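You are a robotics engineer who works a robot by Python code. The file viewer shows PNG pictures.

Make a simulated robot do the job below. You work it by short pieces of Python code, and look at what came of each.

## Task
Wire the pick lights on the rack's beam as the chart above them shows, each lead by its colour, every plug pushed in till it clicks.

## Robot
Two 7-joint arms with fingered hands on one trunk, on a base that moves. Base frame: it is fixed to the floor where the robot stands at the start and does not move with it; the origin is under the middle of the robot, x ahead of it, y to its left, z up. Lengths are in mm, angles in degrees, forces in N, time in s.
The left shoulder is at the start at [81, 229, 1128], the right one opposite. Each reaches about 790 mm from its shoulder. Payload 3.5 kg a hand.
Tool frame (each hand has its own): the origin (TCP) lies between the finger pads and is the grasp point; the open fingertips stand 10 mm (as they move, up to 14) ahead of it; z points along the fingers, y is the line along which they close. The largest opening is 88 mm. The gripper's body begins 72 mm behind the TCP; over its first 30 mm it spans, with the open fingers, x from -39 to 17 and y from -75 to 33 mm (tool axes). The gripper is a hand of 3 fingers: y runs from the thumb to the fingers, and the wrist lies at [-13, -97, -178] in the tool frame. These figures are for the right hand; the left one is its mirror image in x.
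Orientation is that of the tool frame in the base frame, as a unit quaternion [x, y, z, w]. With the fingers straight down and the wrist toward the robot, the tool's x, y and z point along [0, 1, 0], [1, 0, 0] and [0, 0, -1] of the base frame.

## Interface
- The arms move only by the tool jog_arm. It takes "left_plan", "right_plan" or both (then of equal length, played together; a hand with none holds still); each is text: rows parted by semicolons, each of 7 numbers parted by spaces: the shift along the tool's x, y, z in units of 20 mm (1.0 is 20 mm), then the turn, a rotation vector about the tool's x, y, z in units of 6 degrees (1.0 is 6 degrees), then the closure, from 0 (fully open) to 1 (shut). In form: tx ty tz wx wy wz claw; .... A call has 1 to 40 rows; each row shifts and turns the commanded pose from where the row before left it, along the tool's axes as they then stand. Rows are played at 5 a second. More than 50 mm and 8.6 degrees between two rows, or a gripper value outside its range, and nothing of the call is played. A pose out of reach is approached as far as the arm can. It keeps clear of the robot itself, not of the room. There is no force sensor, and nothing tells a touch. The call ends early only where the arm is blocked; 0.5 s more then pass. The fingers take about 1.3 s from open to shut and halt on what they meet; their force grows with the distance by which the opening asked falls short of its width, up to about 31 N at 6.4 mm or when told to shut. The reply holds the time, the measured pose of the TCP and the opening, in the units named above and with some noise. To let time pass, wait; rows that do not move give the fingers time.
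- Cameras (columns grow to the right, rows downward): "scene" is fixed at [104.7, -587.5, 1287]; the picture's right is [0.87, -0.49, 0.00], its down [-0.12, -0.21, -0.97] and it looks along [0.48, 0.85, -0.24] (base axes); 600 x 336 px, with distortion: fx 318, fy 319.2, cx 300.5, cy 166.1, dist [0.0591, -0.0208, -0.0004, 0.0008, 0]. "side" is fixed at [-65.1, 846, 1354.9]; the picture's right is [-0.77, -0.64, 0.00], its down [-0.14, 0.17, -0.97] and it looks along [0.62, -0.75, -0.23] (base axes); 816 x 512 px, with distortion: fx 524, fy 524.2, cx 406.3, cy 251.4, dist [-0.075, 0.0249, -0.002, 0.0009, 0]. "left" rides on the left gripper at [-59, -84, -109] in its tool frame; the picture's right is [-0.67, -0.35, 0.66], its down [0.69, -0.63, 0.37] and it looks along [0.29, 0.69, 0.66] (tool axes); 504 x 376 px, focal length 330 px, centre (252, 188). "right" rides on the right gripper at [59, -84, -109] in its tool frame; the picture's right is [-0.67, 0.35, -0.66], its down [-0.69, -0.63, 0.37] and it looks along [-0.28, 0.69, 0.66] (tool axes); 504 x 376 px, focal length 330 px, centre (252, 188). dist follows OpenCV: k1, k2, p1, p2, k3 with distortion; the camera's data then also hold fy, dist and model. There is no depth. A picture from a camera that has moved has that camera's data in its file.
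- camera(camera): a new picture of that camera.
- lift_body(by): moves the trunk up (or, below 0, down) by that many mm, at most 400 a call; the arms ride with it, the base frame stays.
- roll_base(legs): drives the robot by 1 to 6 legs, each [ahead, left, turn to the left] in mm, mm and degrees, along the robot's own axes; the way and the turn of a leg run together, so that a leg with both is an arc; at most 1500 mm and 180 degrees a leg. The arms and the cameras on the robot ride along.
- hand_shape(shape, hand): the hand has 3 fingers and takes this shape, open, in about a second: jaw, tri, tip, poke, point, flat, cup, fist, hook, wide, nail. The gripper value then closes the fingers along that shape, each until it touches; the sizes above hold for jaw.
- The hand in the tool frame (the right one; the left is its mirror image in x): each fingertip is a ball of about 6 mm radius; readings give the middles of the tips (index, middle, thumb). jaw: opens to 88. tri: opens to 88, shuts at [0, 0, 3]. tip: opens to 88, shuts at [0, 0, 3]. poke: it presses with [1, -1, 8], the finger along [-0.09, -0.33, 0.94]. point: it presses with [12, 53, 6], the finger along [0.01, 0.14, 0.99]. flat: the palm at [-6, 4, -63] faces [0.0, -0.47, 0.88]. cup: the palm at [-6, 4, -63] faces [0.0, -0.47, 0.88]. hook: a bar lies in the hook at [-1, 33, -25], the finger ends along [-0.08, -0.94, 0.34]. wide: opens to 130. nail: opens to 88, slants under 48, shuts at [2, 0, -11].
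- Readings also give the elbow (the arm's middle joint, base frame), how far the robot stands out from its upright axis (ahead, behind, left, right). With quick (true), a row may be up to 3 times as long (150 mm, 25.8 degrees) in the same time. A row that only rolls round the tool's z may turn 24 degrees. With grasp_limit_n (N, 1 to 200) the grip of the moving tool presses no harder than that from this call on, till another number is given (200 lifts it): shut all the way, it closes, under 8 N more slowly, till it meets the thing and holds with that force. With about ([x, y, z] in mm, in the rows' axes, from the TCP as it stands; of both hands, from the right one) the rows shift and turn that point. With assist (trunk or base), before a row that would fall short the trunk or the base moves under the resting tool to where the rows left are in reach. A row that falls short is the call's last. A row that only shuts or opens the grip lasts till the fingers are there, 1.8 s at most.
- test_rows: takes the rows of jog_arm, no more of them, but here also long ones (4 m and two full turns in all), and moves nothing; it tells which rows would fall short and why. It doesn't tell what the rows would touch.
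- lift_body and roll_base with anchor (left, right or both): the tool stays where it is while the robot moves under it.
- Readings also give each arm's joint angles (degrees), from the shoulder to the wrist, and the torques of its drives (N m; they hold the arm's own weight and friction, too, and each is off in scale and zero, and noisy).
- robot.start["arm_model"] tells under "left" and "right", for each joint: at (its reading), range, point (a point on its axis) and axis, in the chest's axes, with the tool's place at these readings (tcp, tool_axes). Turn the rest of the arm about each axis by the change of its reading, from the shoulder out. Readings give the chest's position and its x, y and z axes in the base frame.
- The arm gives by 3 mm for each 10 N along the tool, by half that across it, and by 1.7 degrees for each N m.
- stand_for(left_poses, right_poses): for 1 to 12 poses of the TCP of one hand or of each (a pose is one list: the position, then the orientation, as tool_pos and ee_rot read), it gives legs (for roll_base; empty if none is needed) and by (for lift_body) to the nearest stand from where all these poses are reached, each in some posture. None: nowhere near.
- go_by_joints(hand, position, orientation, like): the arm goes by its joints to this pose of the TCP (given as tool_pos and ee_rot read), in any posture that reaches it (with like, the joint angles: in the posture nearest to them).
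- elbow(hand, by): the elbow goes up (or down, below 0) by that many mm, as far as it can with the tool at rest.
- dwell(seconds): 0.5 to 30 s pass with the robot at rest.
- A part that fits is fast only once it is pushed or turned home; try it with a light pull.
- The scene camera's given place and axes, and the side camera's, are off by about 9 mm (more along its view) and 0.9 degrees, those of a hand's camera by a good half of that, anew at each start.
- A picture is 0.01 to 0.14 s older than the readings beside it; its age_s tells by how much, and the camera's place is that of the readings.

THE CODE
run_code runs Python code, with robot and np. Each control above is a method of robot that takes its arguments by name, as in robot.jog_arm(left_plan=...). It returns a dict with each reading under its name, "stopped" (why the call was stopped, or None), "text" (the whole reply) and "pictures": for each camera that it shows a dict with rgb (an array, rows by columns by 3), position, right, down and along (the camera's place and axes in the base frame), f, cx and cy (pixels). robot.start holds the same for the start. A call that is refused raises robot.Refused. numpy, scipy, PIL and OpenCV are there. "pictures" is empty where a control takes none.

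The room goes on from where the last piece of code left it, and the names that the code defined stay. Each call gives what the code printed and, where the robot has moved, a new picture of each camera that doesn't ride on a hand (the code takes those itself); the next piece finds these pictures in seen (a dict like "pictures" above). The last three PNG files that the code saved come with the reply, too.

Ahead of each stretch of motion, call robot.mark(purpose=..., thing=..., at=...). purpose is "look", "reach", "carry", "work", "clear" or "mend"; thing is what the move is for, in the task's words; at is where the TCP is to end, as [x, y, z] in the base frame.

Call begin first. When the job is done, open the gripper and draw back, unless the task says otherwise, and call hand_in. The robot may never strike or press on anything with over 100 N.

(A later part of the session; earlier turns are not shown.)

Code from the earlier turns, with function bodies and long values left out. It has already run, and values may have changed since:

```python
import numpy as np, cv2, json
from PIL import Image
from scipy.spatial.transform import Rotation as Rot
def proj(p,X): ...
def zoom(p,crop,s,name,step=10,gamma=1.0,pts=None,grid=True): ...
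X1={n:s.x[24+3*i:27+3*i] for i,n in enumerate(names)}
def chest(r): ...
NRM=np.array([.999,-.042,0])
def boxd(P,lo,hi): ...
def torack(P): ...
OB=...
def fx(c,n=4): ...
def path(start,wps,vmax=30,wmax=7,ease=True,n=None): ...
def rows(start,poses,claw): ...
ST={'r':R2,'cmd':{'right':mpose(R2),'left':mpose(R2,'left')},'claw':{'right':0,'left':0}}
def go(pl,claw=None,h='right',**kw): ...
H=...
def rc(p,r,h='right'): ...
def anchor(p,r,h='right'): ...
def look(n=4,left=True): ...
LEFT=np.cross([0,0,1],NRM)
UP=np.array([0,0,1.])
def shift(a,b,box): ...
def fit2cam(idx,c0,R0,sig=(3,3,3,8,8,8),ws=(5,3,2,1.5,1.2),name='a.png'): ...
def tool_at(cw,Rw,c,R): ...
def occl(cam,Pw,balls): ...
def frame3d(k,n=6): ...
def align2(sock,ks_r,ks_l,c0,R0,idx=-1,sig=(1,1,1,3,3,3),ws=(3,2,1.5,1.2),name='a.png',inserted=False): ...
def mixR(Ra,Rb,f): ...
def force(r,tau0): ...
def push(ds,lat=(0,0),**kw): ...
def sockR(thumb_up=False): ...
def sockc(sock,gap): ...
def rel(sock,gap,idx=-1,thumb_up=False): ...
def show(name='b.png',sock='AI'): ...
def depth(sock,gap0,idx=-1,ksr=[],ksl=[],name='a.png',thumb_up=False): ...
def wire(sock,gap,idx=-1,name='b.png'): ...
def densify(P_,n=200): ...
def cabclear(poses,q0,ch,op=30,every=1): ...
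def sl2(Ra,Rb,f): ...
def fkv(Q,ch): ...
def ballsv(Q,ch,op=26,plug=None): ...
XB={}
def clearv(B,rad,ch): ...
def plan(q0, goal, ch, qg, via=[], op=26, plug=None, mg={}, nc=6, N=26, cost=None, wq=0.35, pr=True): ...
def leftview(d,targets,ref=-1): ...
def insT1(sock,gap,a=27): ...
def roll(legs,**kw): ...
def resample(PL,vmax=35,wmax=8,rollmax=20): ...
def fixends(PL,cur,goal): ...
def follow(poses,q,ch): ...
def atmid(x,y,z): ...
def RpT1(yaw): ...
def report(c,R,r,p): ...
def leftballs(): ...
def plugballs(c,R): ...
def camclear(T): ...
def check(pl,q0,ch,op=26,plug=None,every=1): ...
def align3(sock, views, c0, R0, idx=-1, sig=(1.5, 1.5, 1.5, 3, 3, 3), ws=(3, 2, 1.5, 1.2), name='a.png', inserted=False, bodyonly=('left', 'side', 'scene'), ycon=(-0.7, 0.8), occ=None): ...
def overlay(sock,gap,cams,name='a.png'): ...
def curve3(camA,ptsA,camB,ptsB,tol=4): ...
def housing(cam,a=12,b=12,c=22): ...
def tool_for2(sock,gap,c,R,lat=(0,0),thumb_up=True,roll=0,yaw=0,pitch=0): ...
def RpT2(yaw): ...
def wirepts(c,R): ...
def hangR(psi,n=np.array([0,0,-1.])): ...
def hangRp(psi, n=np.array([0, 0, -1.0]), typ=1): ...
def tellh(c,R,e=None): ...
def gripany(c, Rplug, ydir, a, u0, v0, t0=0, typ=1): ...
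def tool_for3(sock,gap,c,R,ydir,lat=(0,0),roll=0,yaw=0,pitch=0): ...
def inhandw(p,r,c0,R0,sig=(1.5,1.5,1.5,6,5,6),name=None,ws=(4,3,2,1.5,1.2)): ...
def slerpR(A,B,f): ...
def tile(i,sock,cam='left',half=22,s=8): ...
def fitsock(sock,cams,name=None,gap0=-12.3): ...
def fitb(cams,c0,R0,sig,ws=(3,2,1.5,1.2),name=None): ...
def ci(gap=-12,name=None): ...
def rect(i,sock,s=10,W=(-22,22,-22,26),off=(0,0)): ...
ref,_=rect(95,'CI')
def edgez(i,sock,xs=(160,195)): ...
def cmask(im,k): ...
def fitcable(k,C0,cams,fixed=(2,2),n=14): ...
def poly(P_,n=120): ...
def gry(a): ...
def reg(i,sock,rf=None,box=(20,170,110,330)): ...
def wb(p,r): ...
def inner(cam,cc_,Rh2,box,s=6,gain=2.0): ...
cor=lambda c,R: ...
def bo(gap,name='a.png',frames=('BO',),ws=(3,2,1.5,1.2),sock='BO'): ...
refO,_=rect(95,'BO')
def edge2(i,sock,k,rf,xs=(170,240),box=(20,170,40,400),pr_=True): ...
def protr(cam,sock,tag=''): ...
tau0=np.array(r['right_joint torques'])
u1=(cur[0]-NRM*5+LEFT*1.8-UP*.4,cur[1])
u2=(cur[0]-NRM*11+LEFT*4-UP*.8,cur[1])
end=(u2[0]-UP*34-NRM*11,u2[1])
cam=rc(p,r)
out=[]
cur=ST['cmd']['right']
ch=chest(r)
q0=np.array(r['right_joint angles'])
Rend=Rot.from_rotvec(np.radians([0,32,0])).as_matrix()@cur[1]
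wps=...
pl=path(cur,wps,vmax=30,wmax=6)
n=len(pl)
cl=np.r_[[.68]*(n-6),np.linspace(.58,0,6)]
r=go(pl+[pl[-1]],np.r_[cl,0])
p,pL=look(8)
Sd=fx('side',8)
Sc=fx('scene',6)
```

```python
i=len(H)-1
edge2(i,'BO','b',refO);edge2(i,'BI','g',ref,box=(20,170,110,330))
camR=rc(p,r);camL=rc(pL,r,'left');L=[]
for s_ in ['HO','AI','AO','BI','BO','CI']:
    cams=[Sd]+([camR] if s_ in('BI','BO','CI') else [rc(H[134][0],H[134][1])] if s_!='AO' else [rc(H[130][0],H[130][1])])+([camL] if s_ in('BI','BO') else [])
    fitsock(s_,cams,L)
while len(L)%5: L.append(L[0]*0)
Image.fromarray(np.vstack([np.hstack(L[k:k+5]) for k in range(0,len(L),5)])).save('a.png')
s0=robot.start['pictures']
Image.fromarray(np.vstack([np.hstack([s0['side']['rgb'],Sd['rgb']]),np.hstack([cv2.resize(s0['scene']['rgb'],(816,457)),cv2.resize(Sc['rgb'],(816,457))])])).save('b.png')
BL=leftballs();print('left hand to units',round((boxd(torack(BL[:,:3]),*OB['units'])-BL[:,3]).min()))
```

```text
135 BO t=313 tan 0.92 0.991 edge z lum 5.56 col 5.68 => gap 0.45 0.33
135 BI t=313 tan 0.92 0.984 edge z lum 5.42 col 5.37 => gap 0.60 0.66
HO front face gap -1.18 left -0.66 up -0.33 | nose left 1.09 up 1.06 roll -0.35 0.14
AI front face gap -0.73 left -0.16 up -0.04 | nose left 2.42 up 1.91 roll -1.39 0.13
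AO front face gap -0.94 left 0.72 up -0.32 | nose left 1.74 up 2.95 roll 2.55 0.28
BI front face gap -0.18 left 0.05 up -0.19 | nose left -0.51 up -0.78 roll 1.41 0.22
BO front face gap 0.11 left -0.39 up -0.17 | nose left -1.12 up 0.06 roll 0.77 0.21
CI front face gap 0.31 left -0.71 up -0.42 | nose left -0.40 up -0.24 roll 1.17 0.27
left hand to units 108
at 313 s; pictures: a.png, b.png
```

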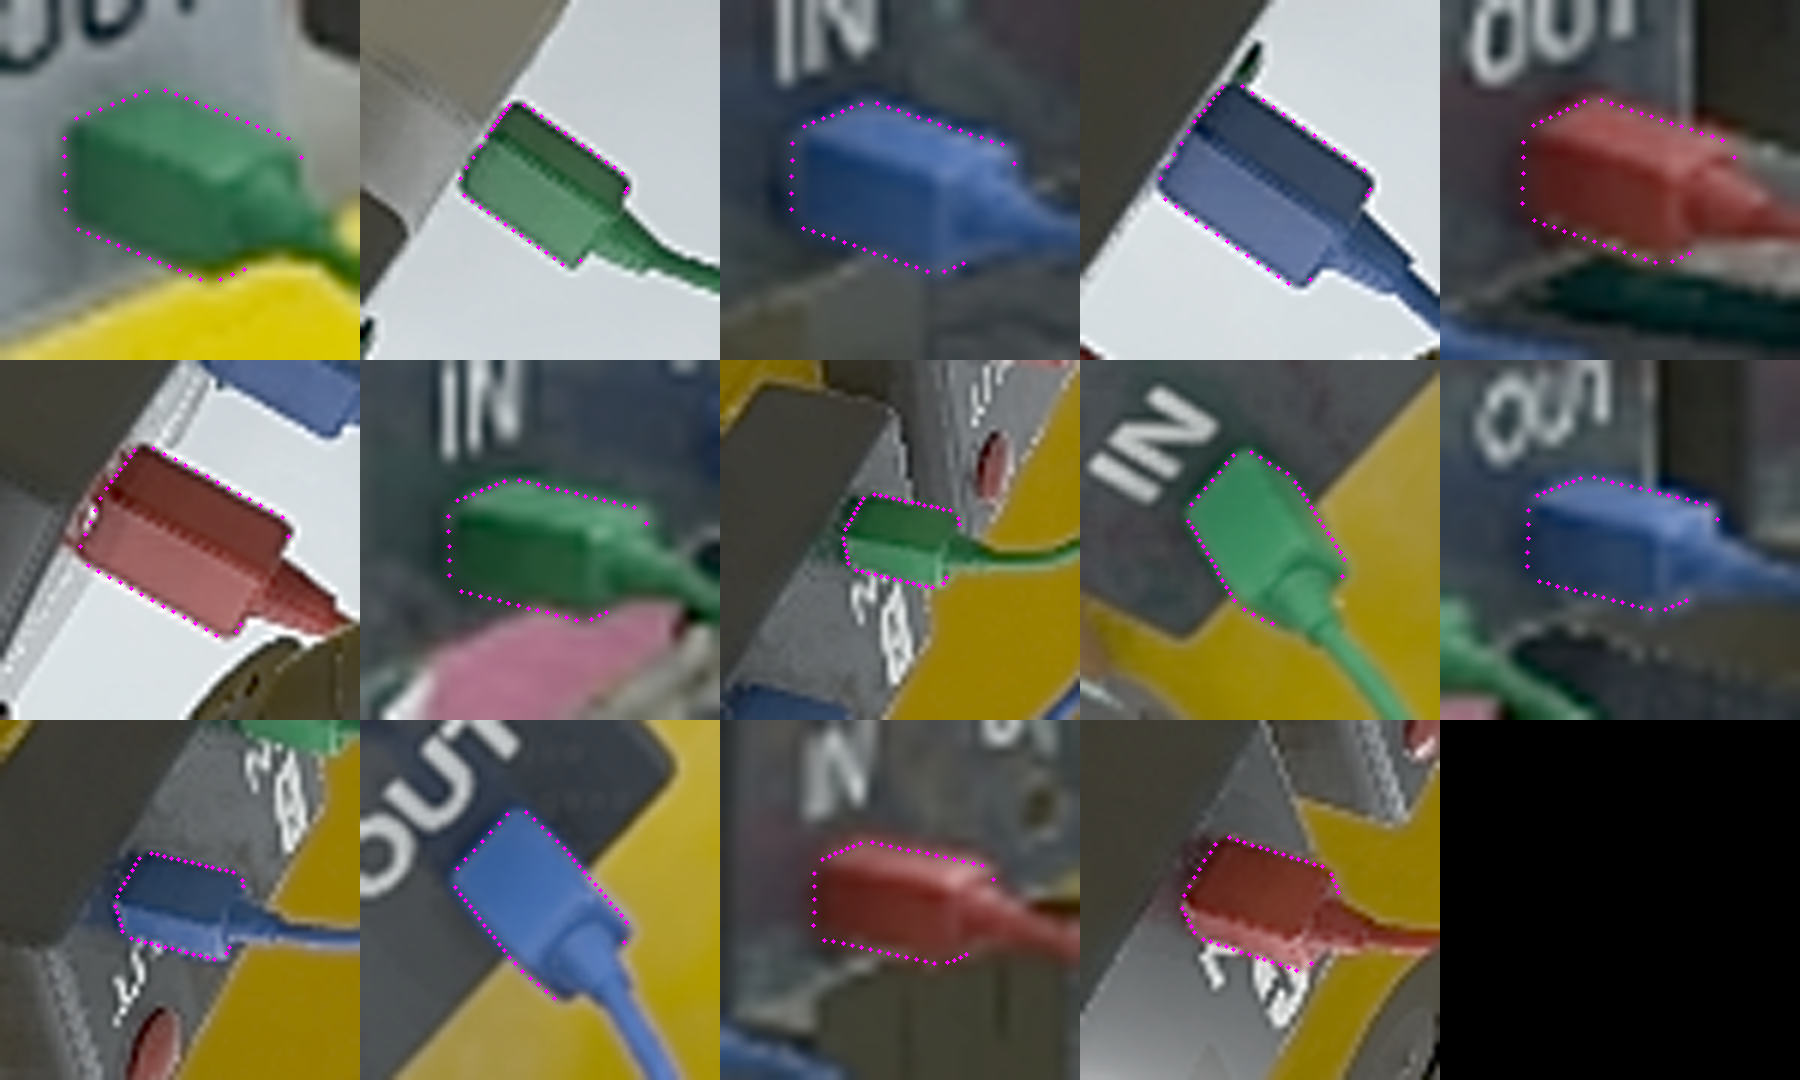

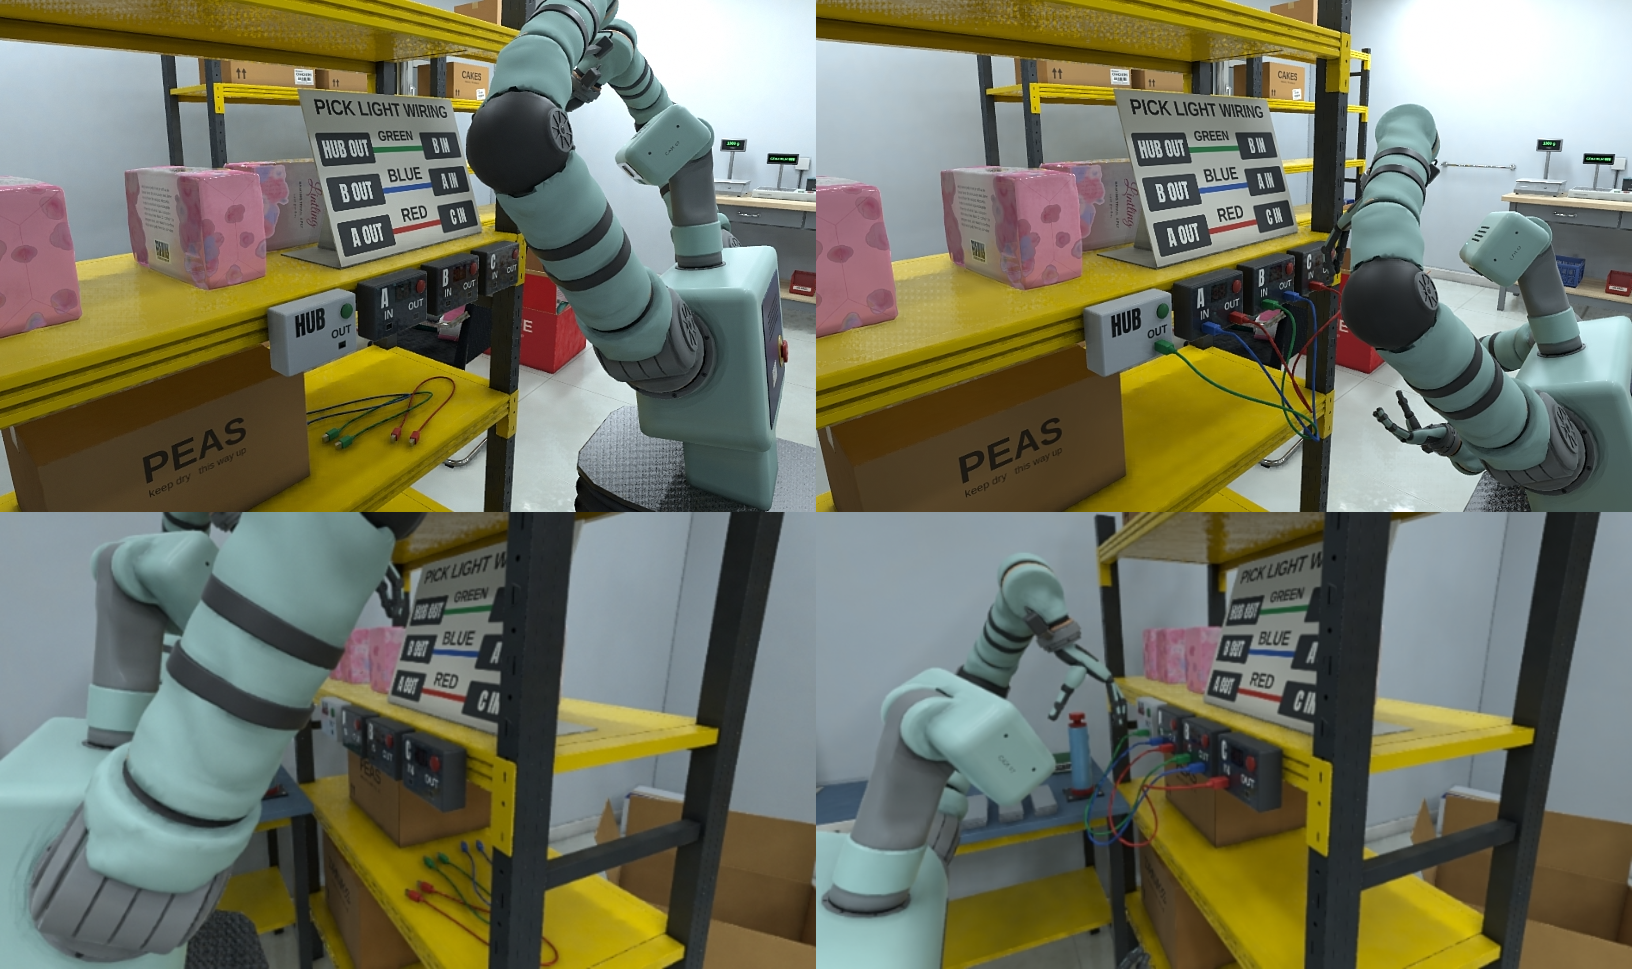

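```python
from PIL import Image
for c in ["side","scene"]:
    r = robot.camera(camera=c)
    im = Image.fromarray(np.asarray(r["pictures"][c]["rgb"]).astype(np.uint8))
    im = im.resize((im.width*2, im.height*2), Image.LANCZOS)
    im.save(f"final_{c}.png")
r = robot.camera(camera="left")
im = Image.fromarray(np.asarray(r["pictures"]["left"]["rgb"]).astype(np.uint8))
im.resize((im.width*2, im.height*2), Image.LANCZOS).save("final_left.png")
print(r["text"][:1500])
```

```text
taken
at 313 s; pictures: final_side.png, final_scene.png, final_left.png
```

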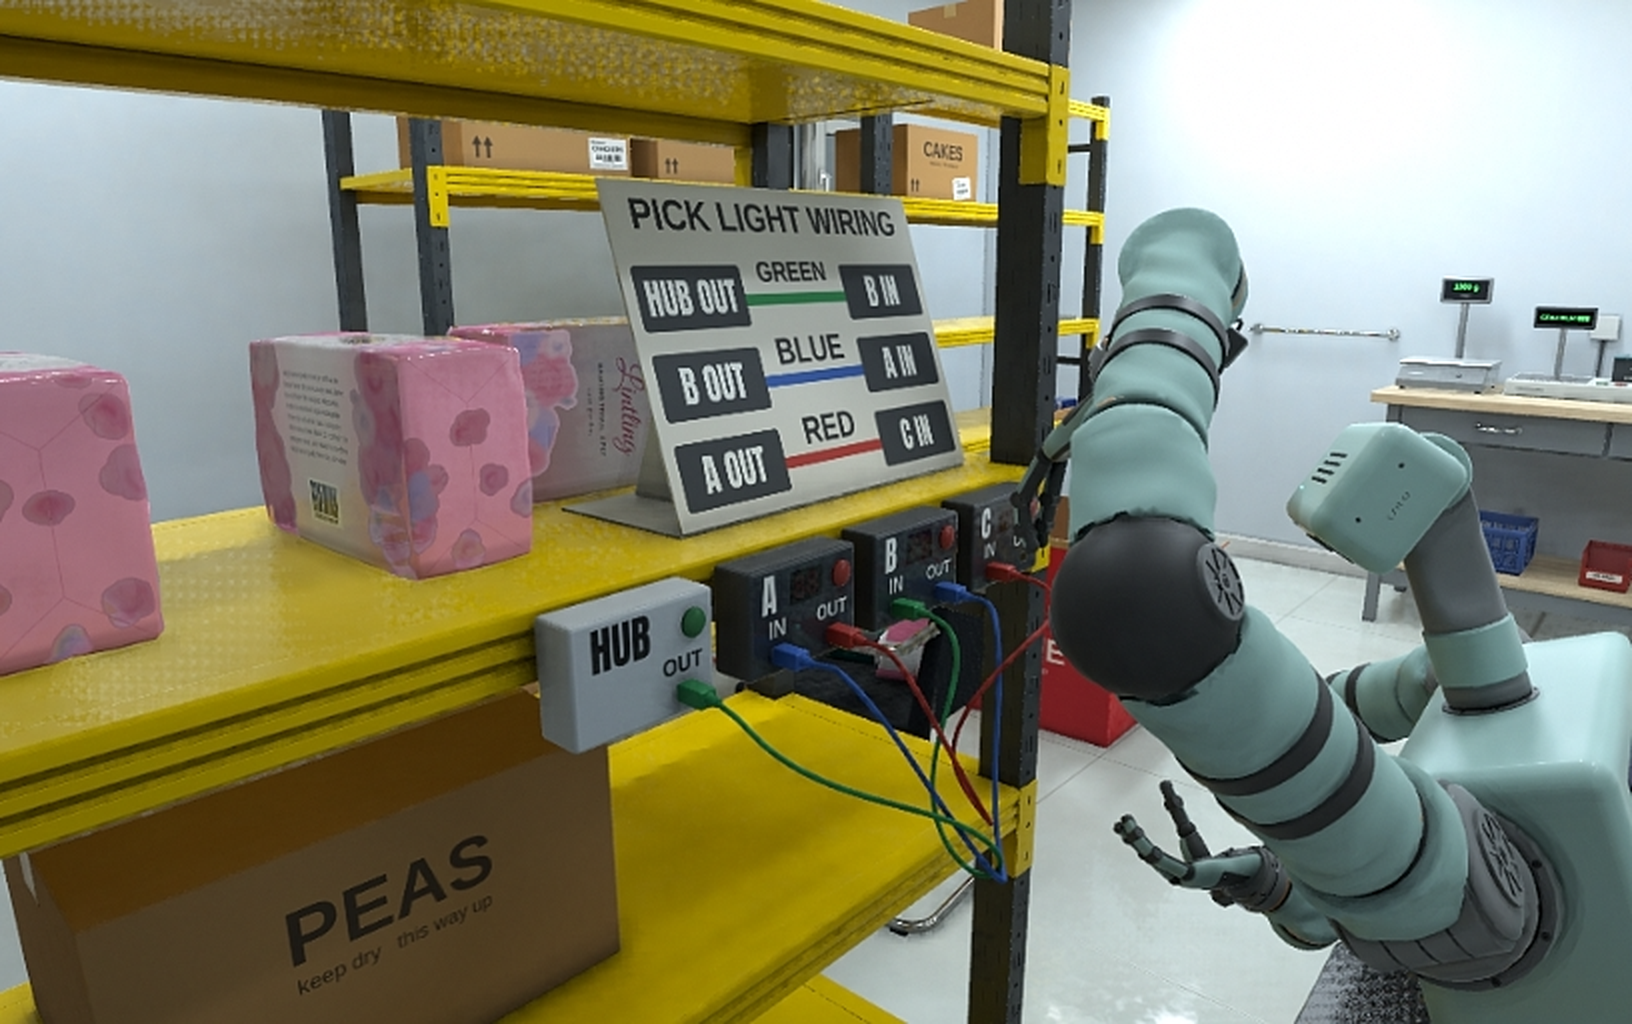

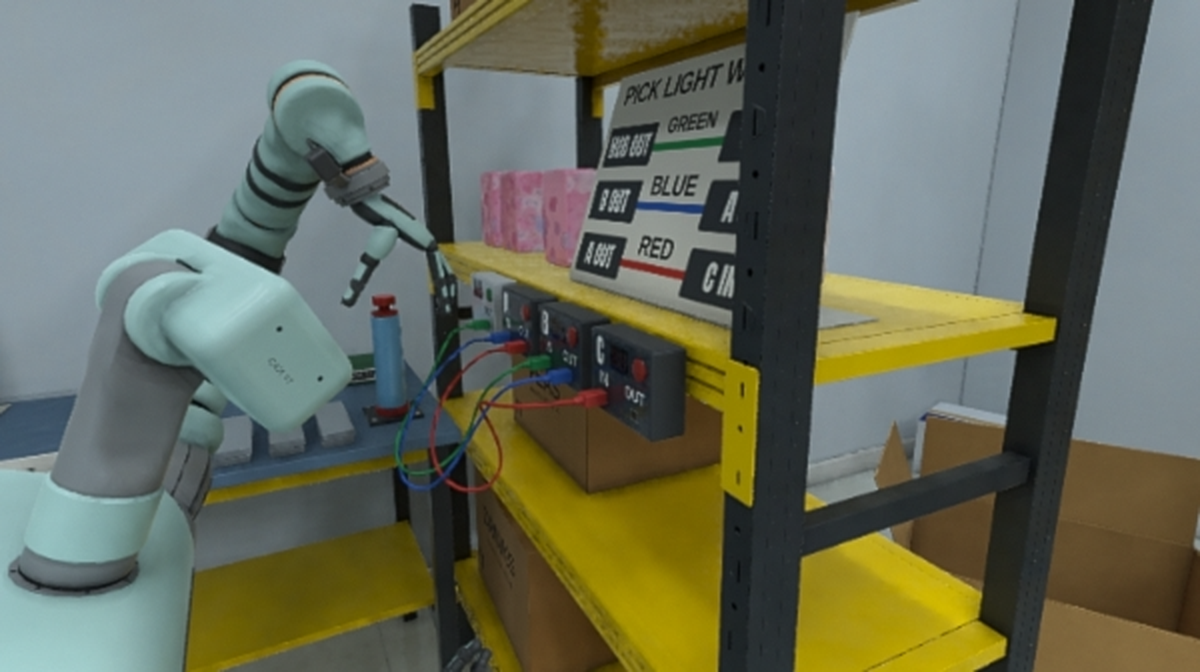

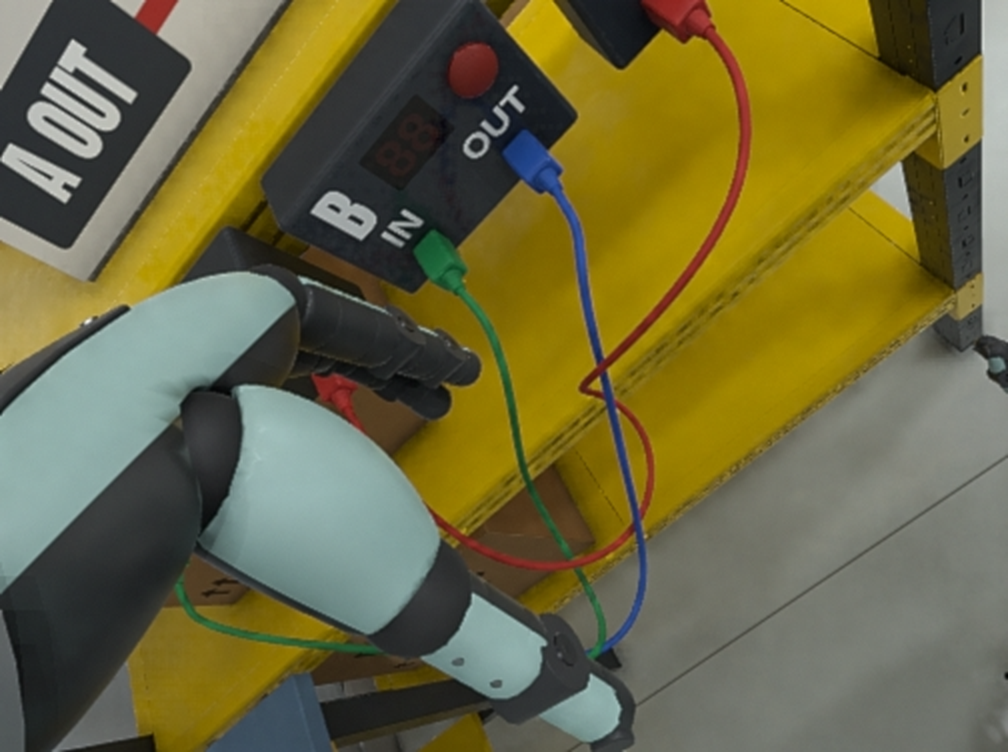

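Request:
hand_in()

```text
Handed in.
```

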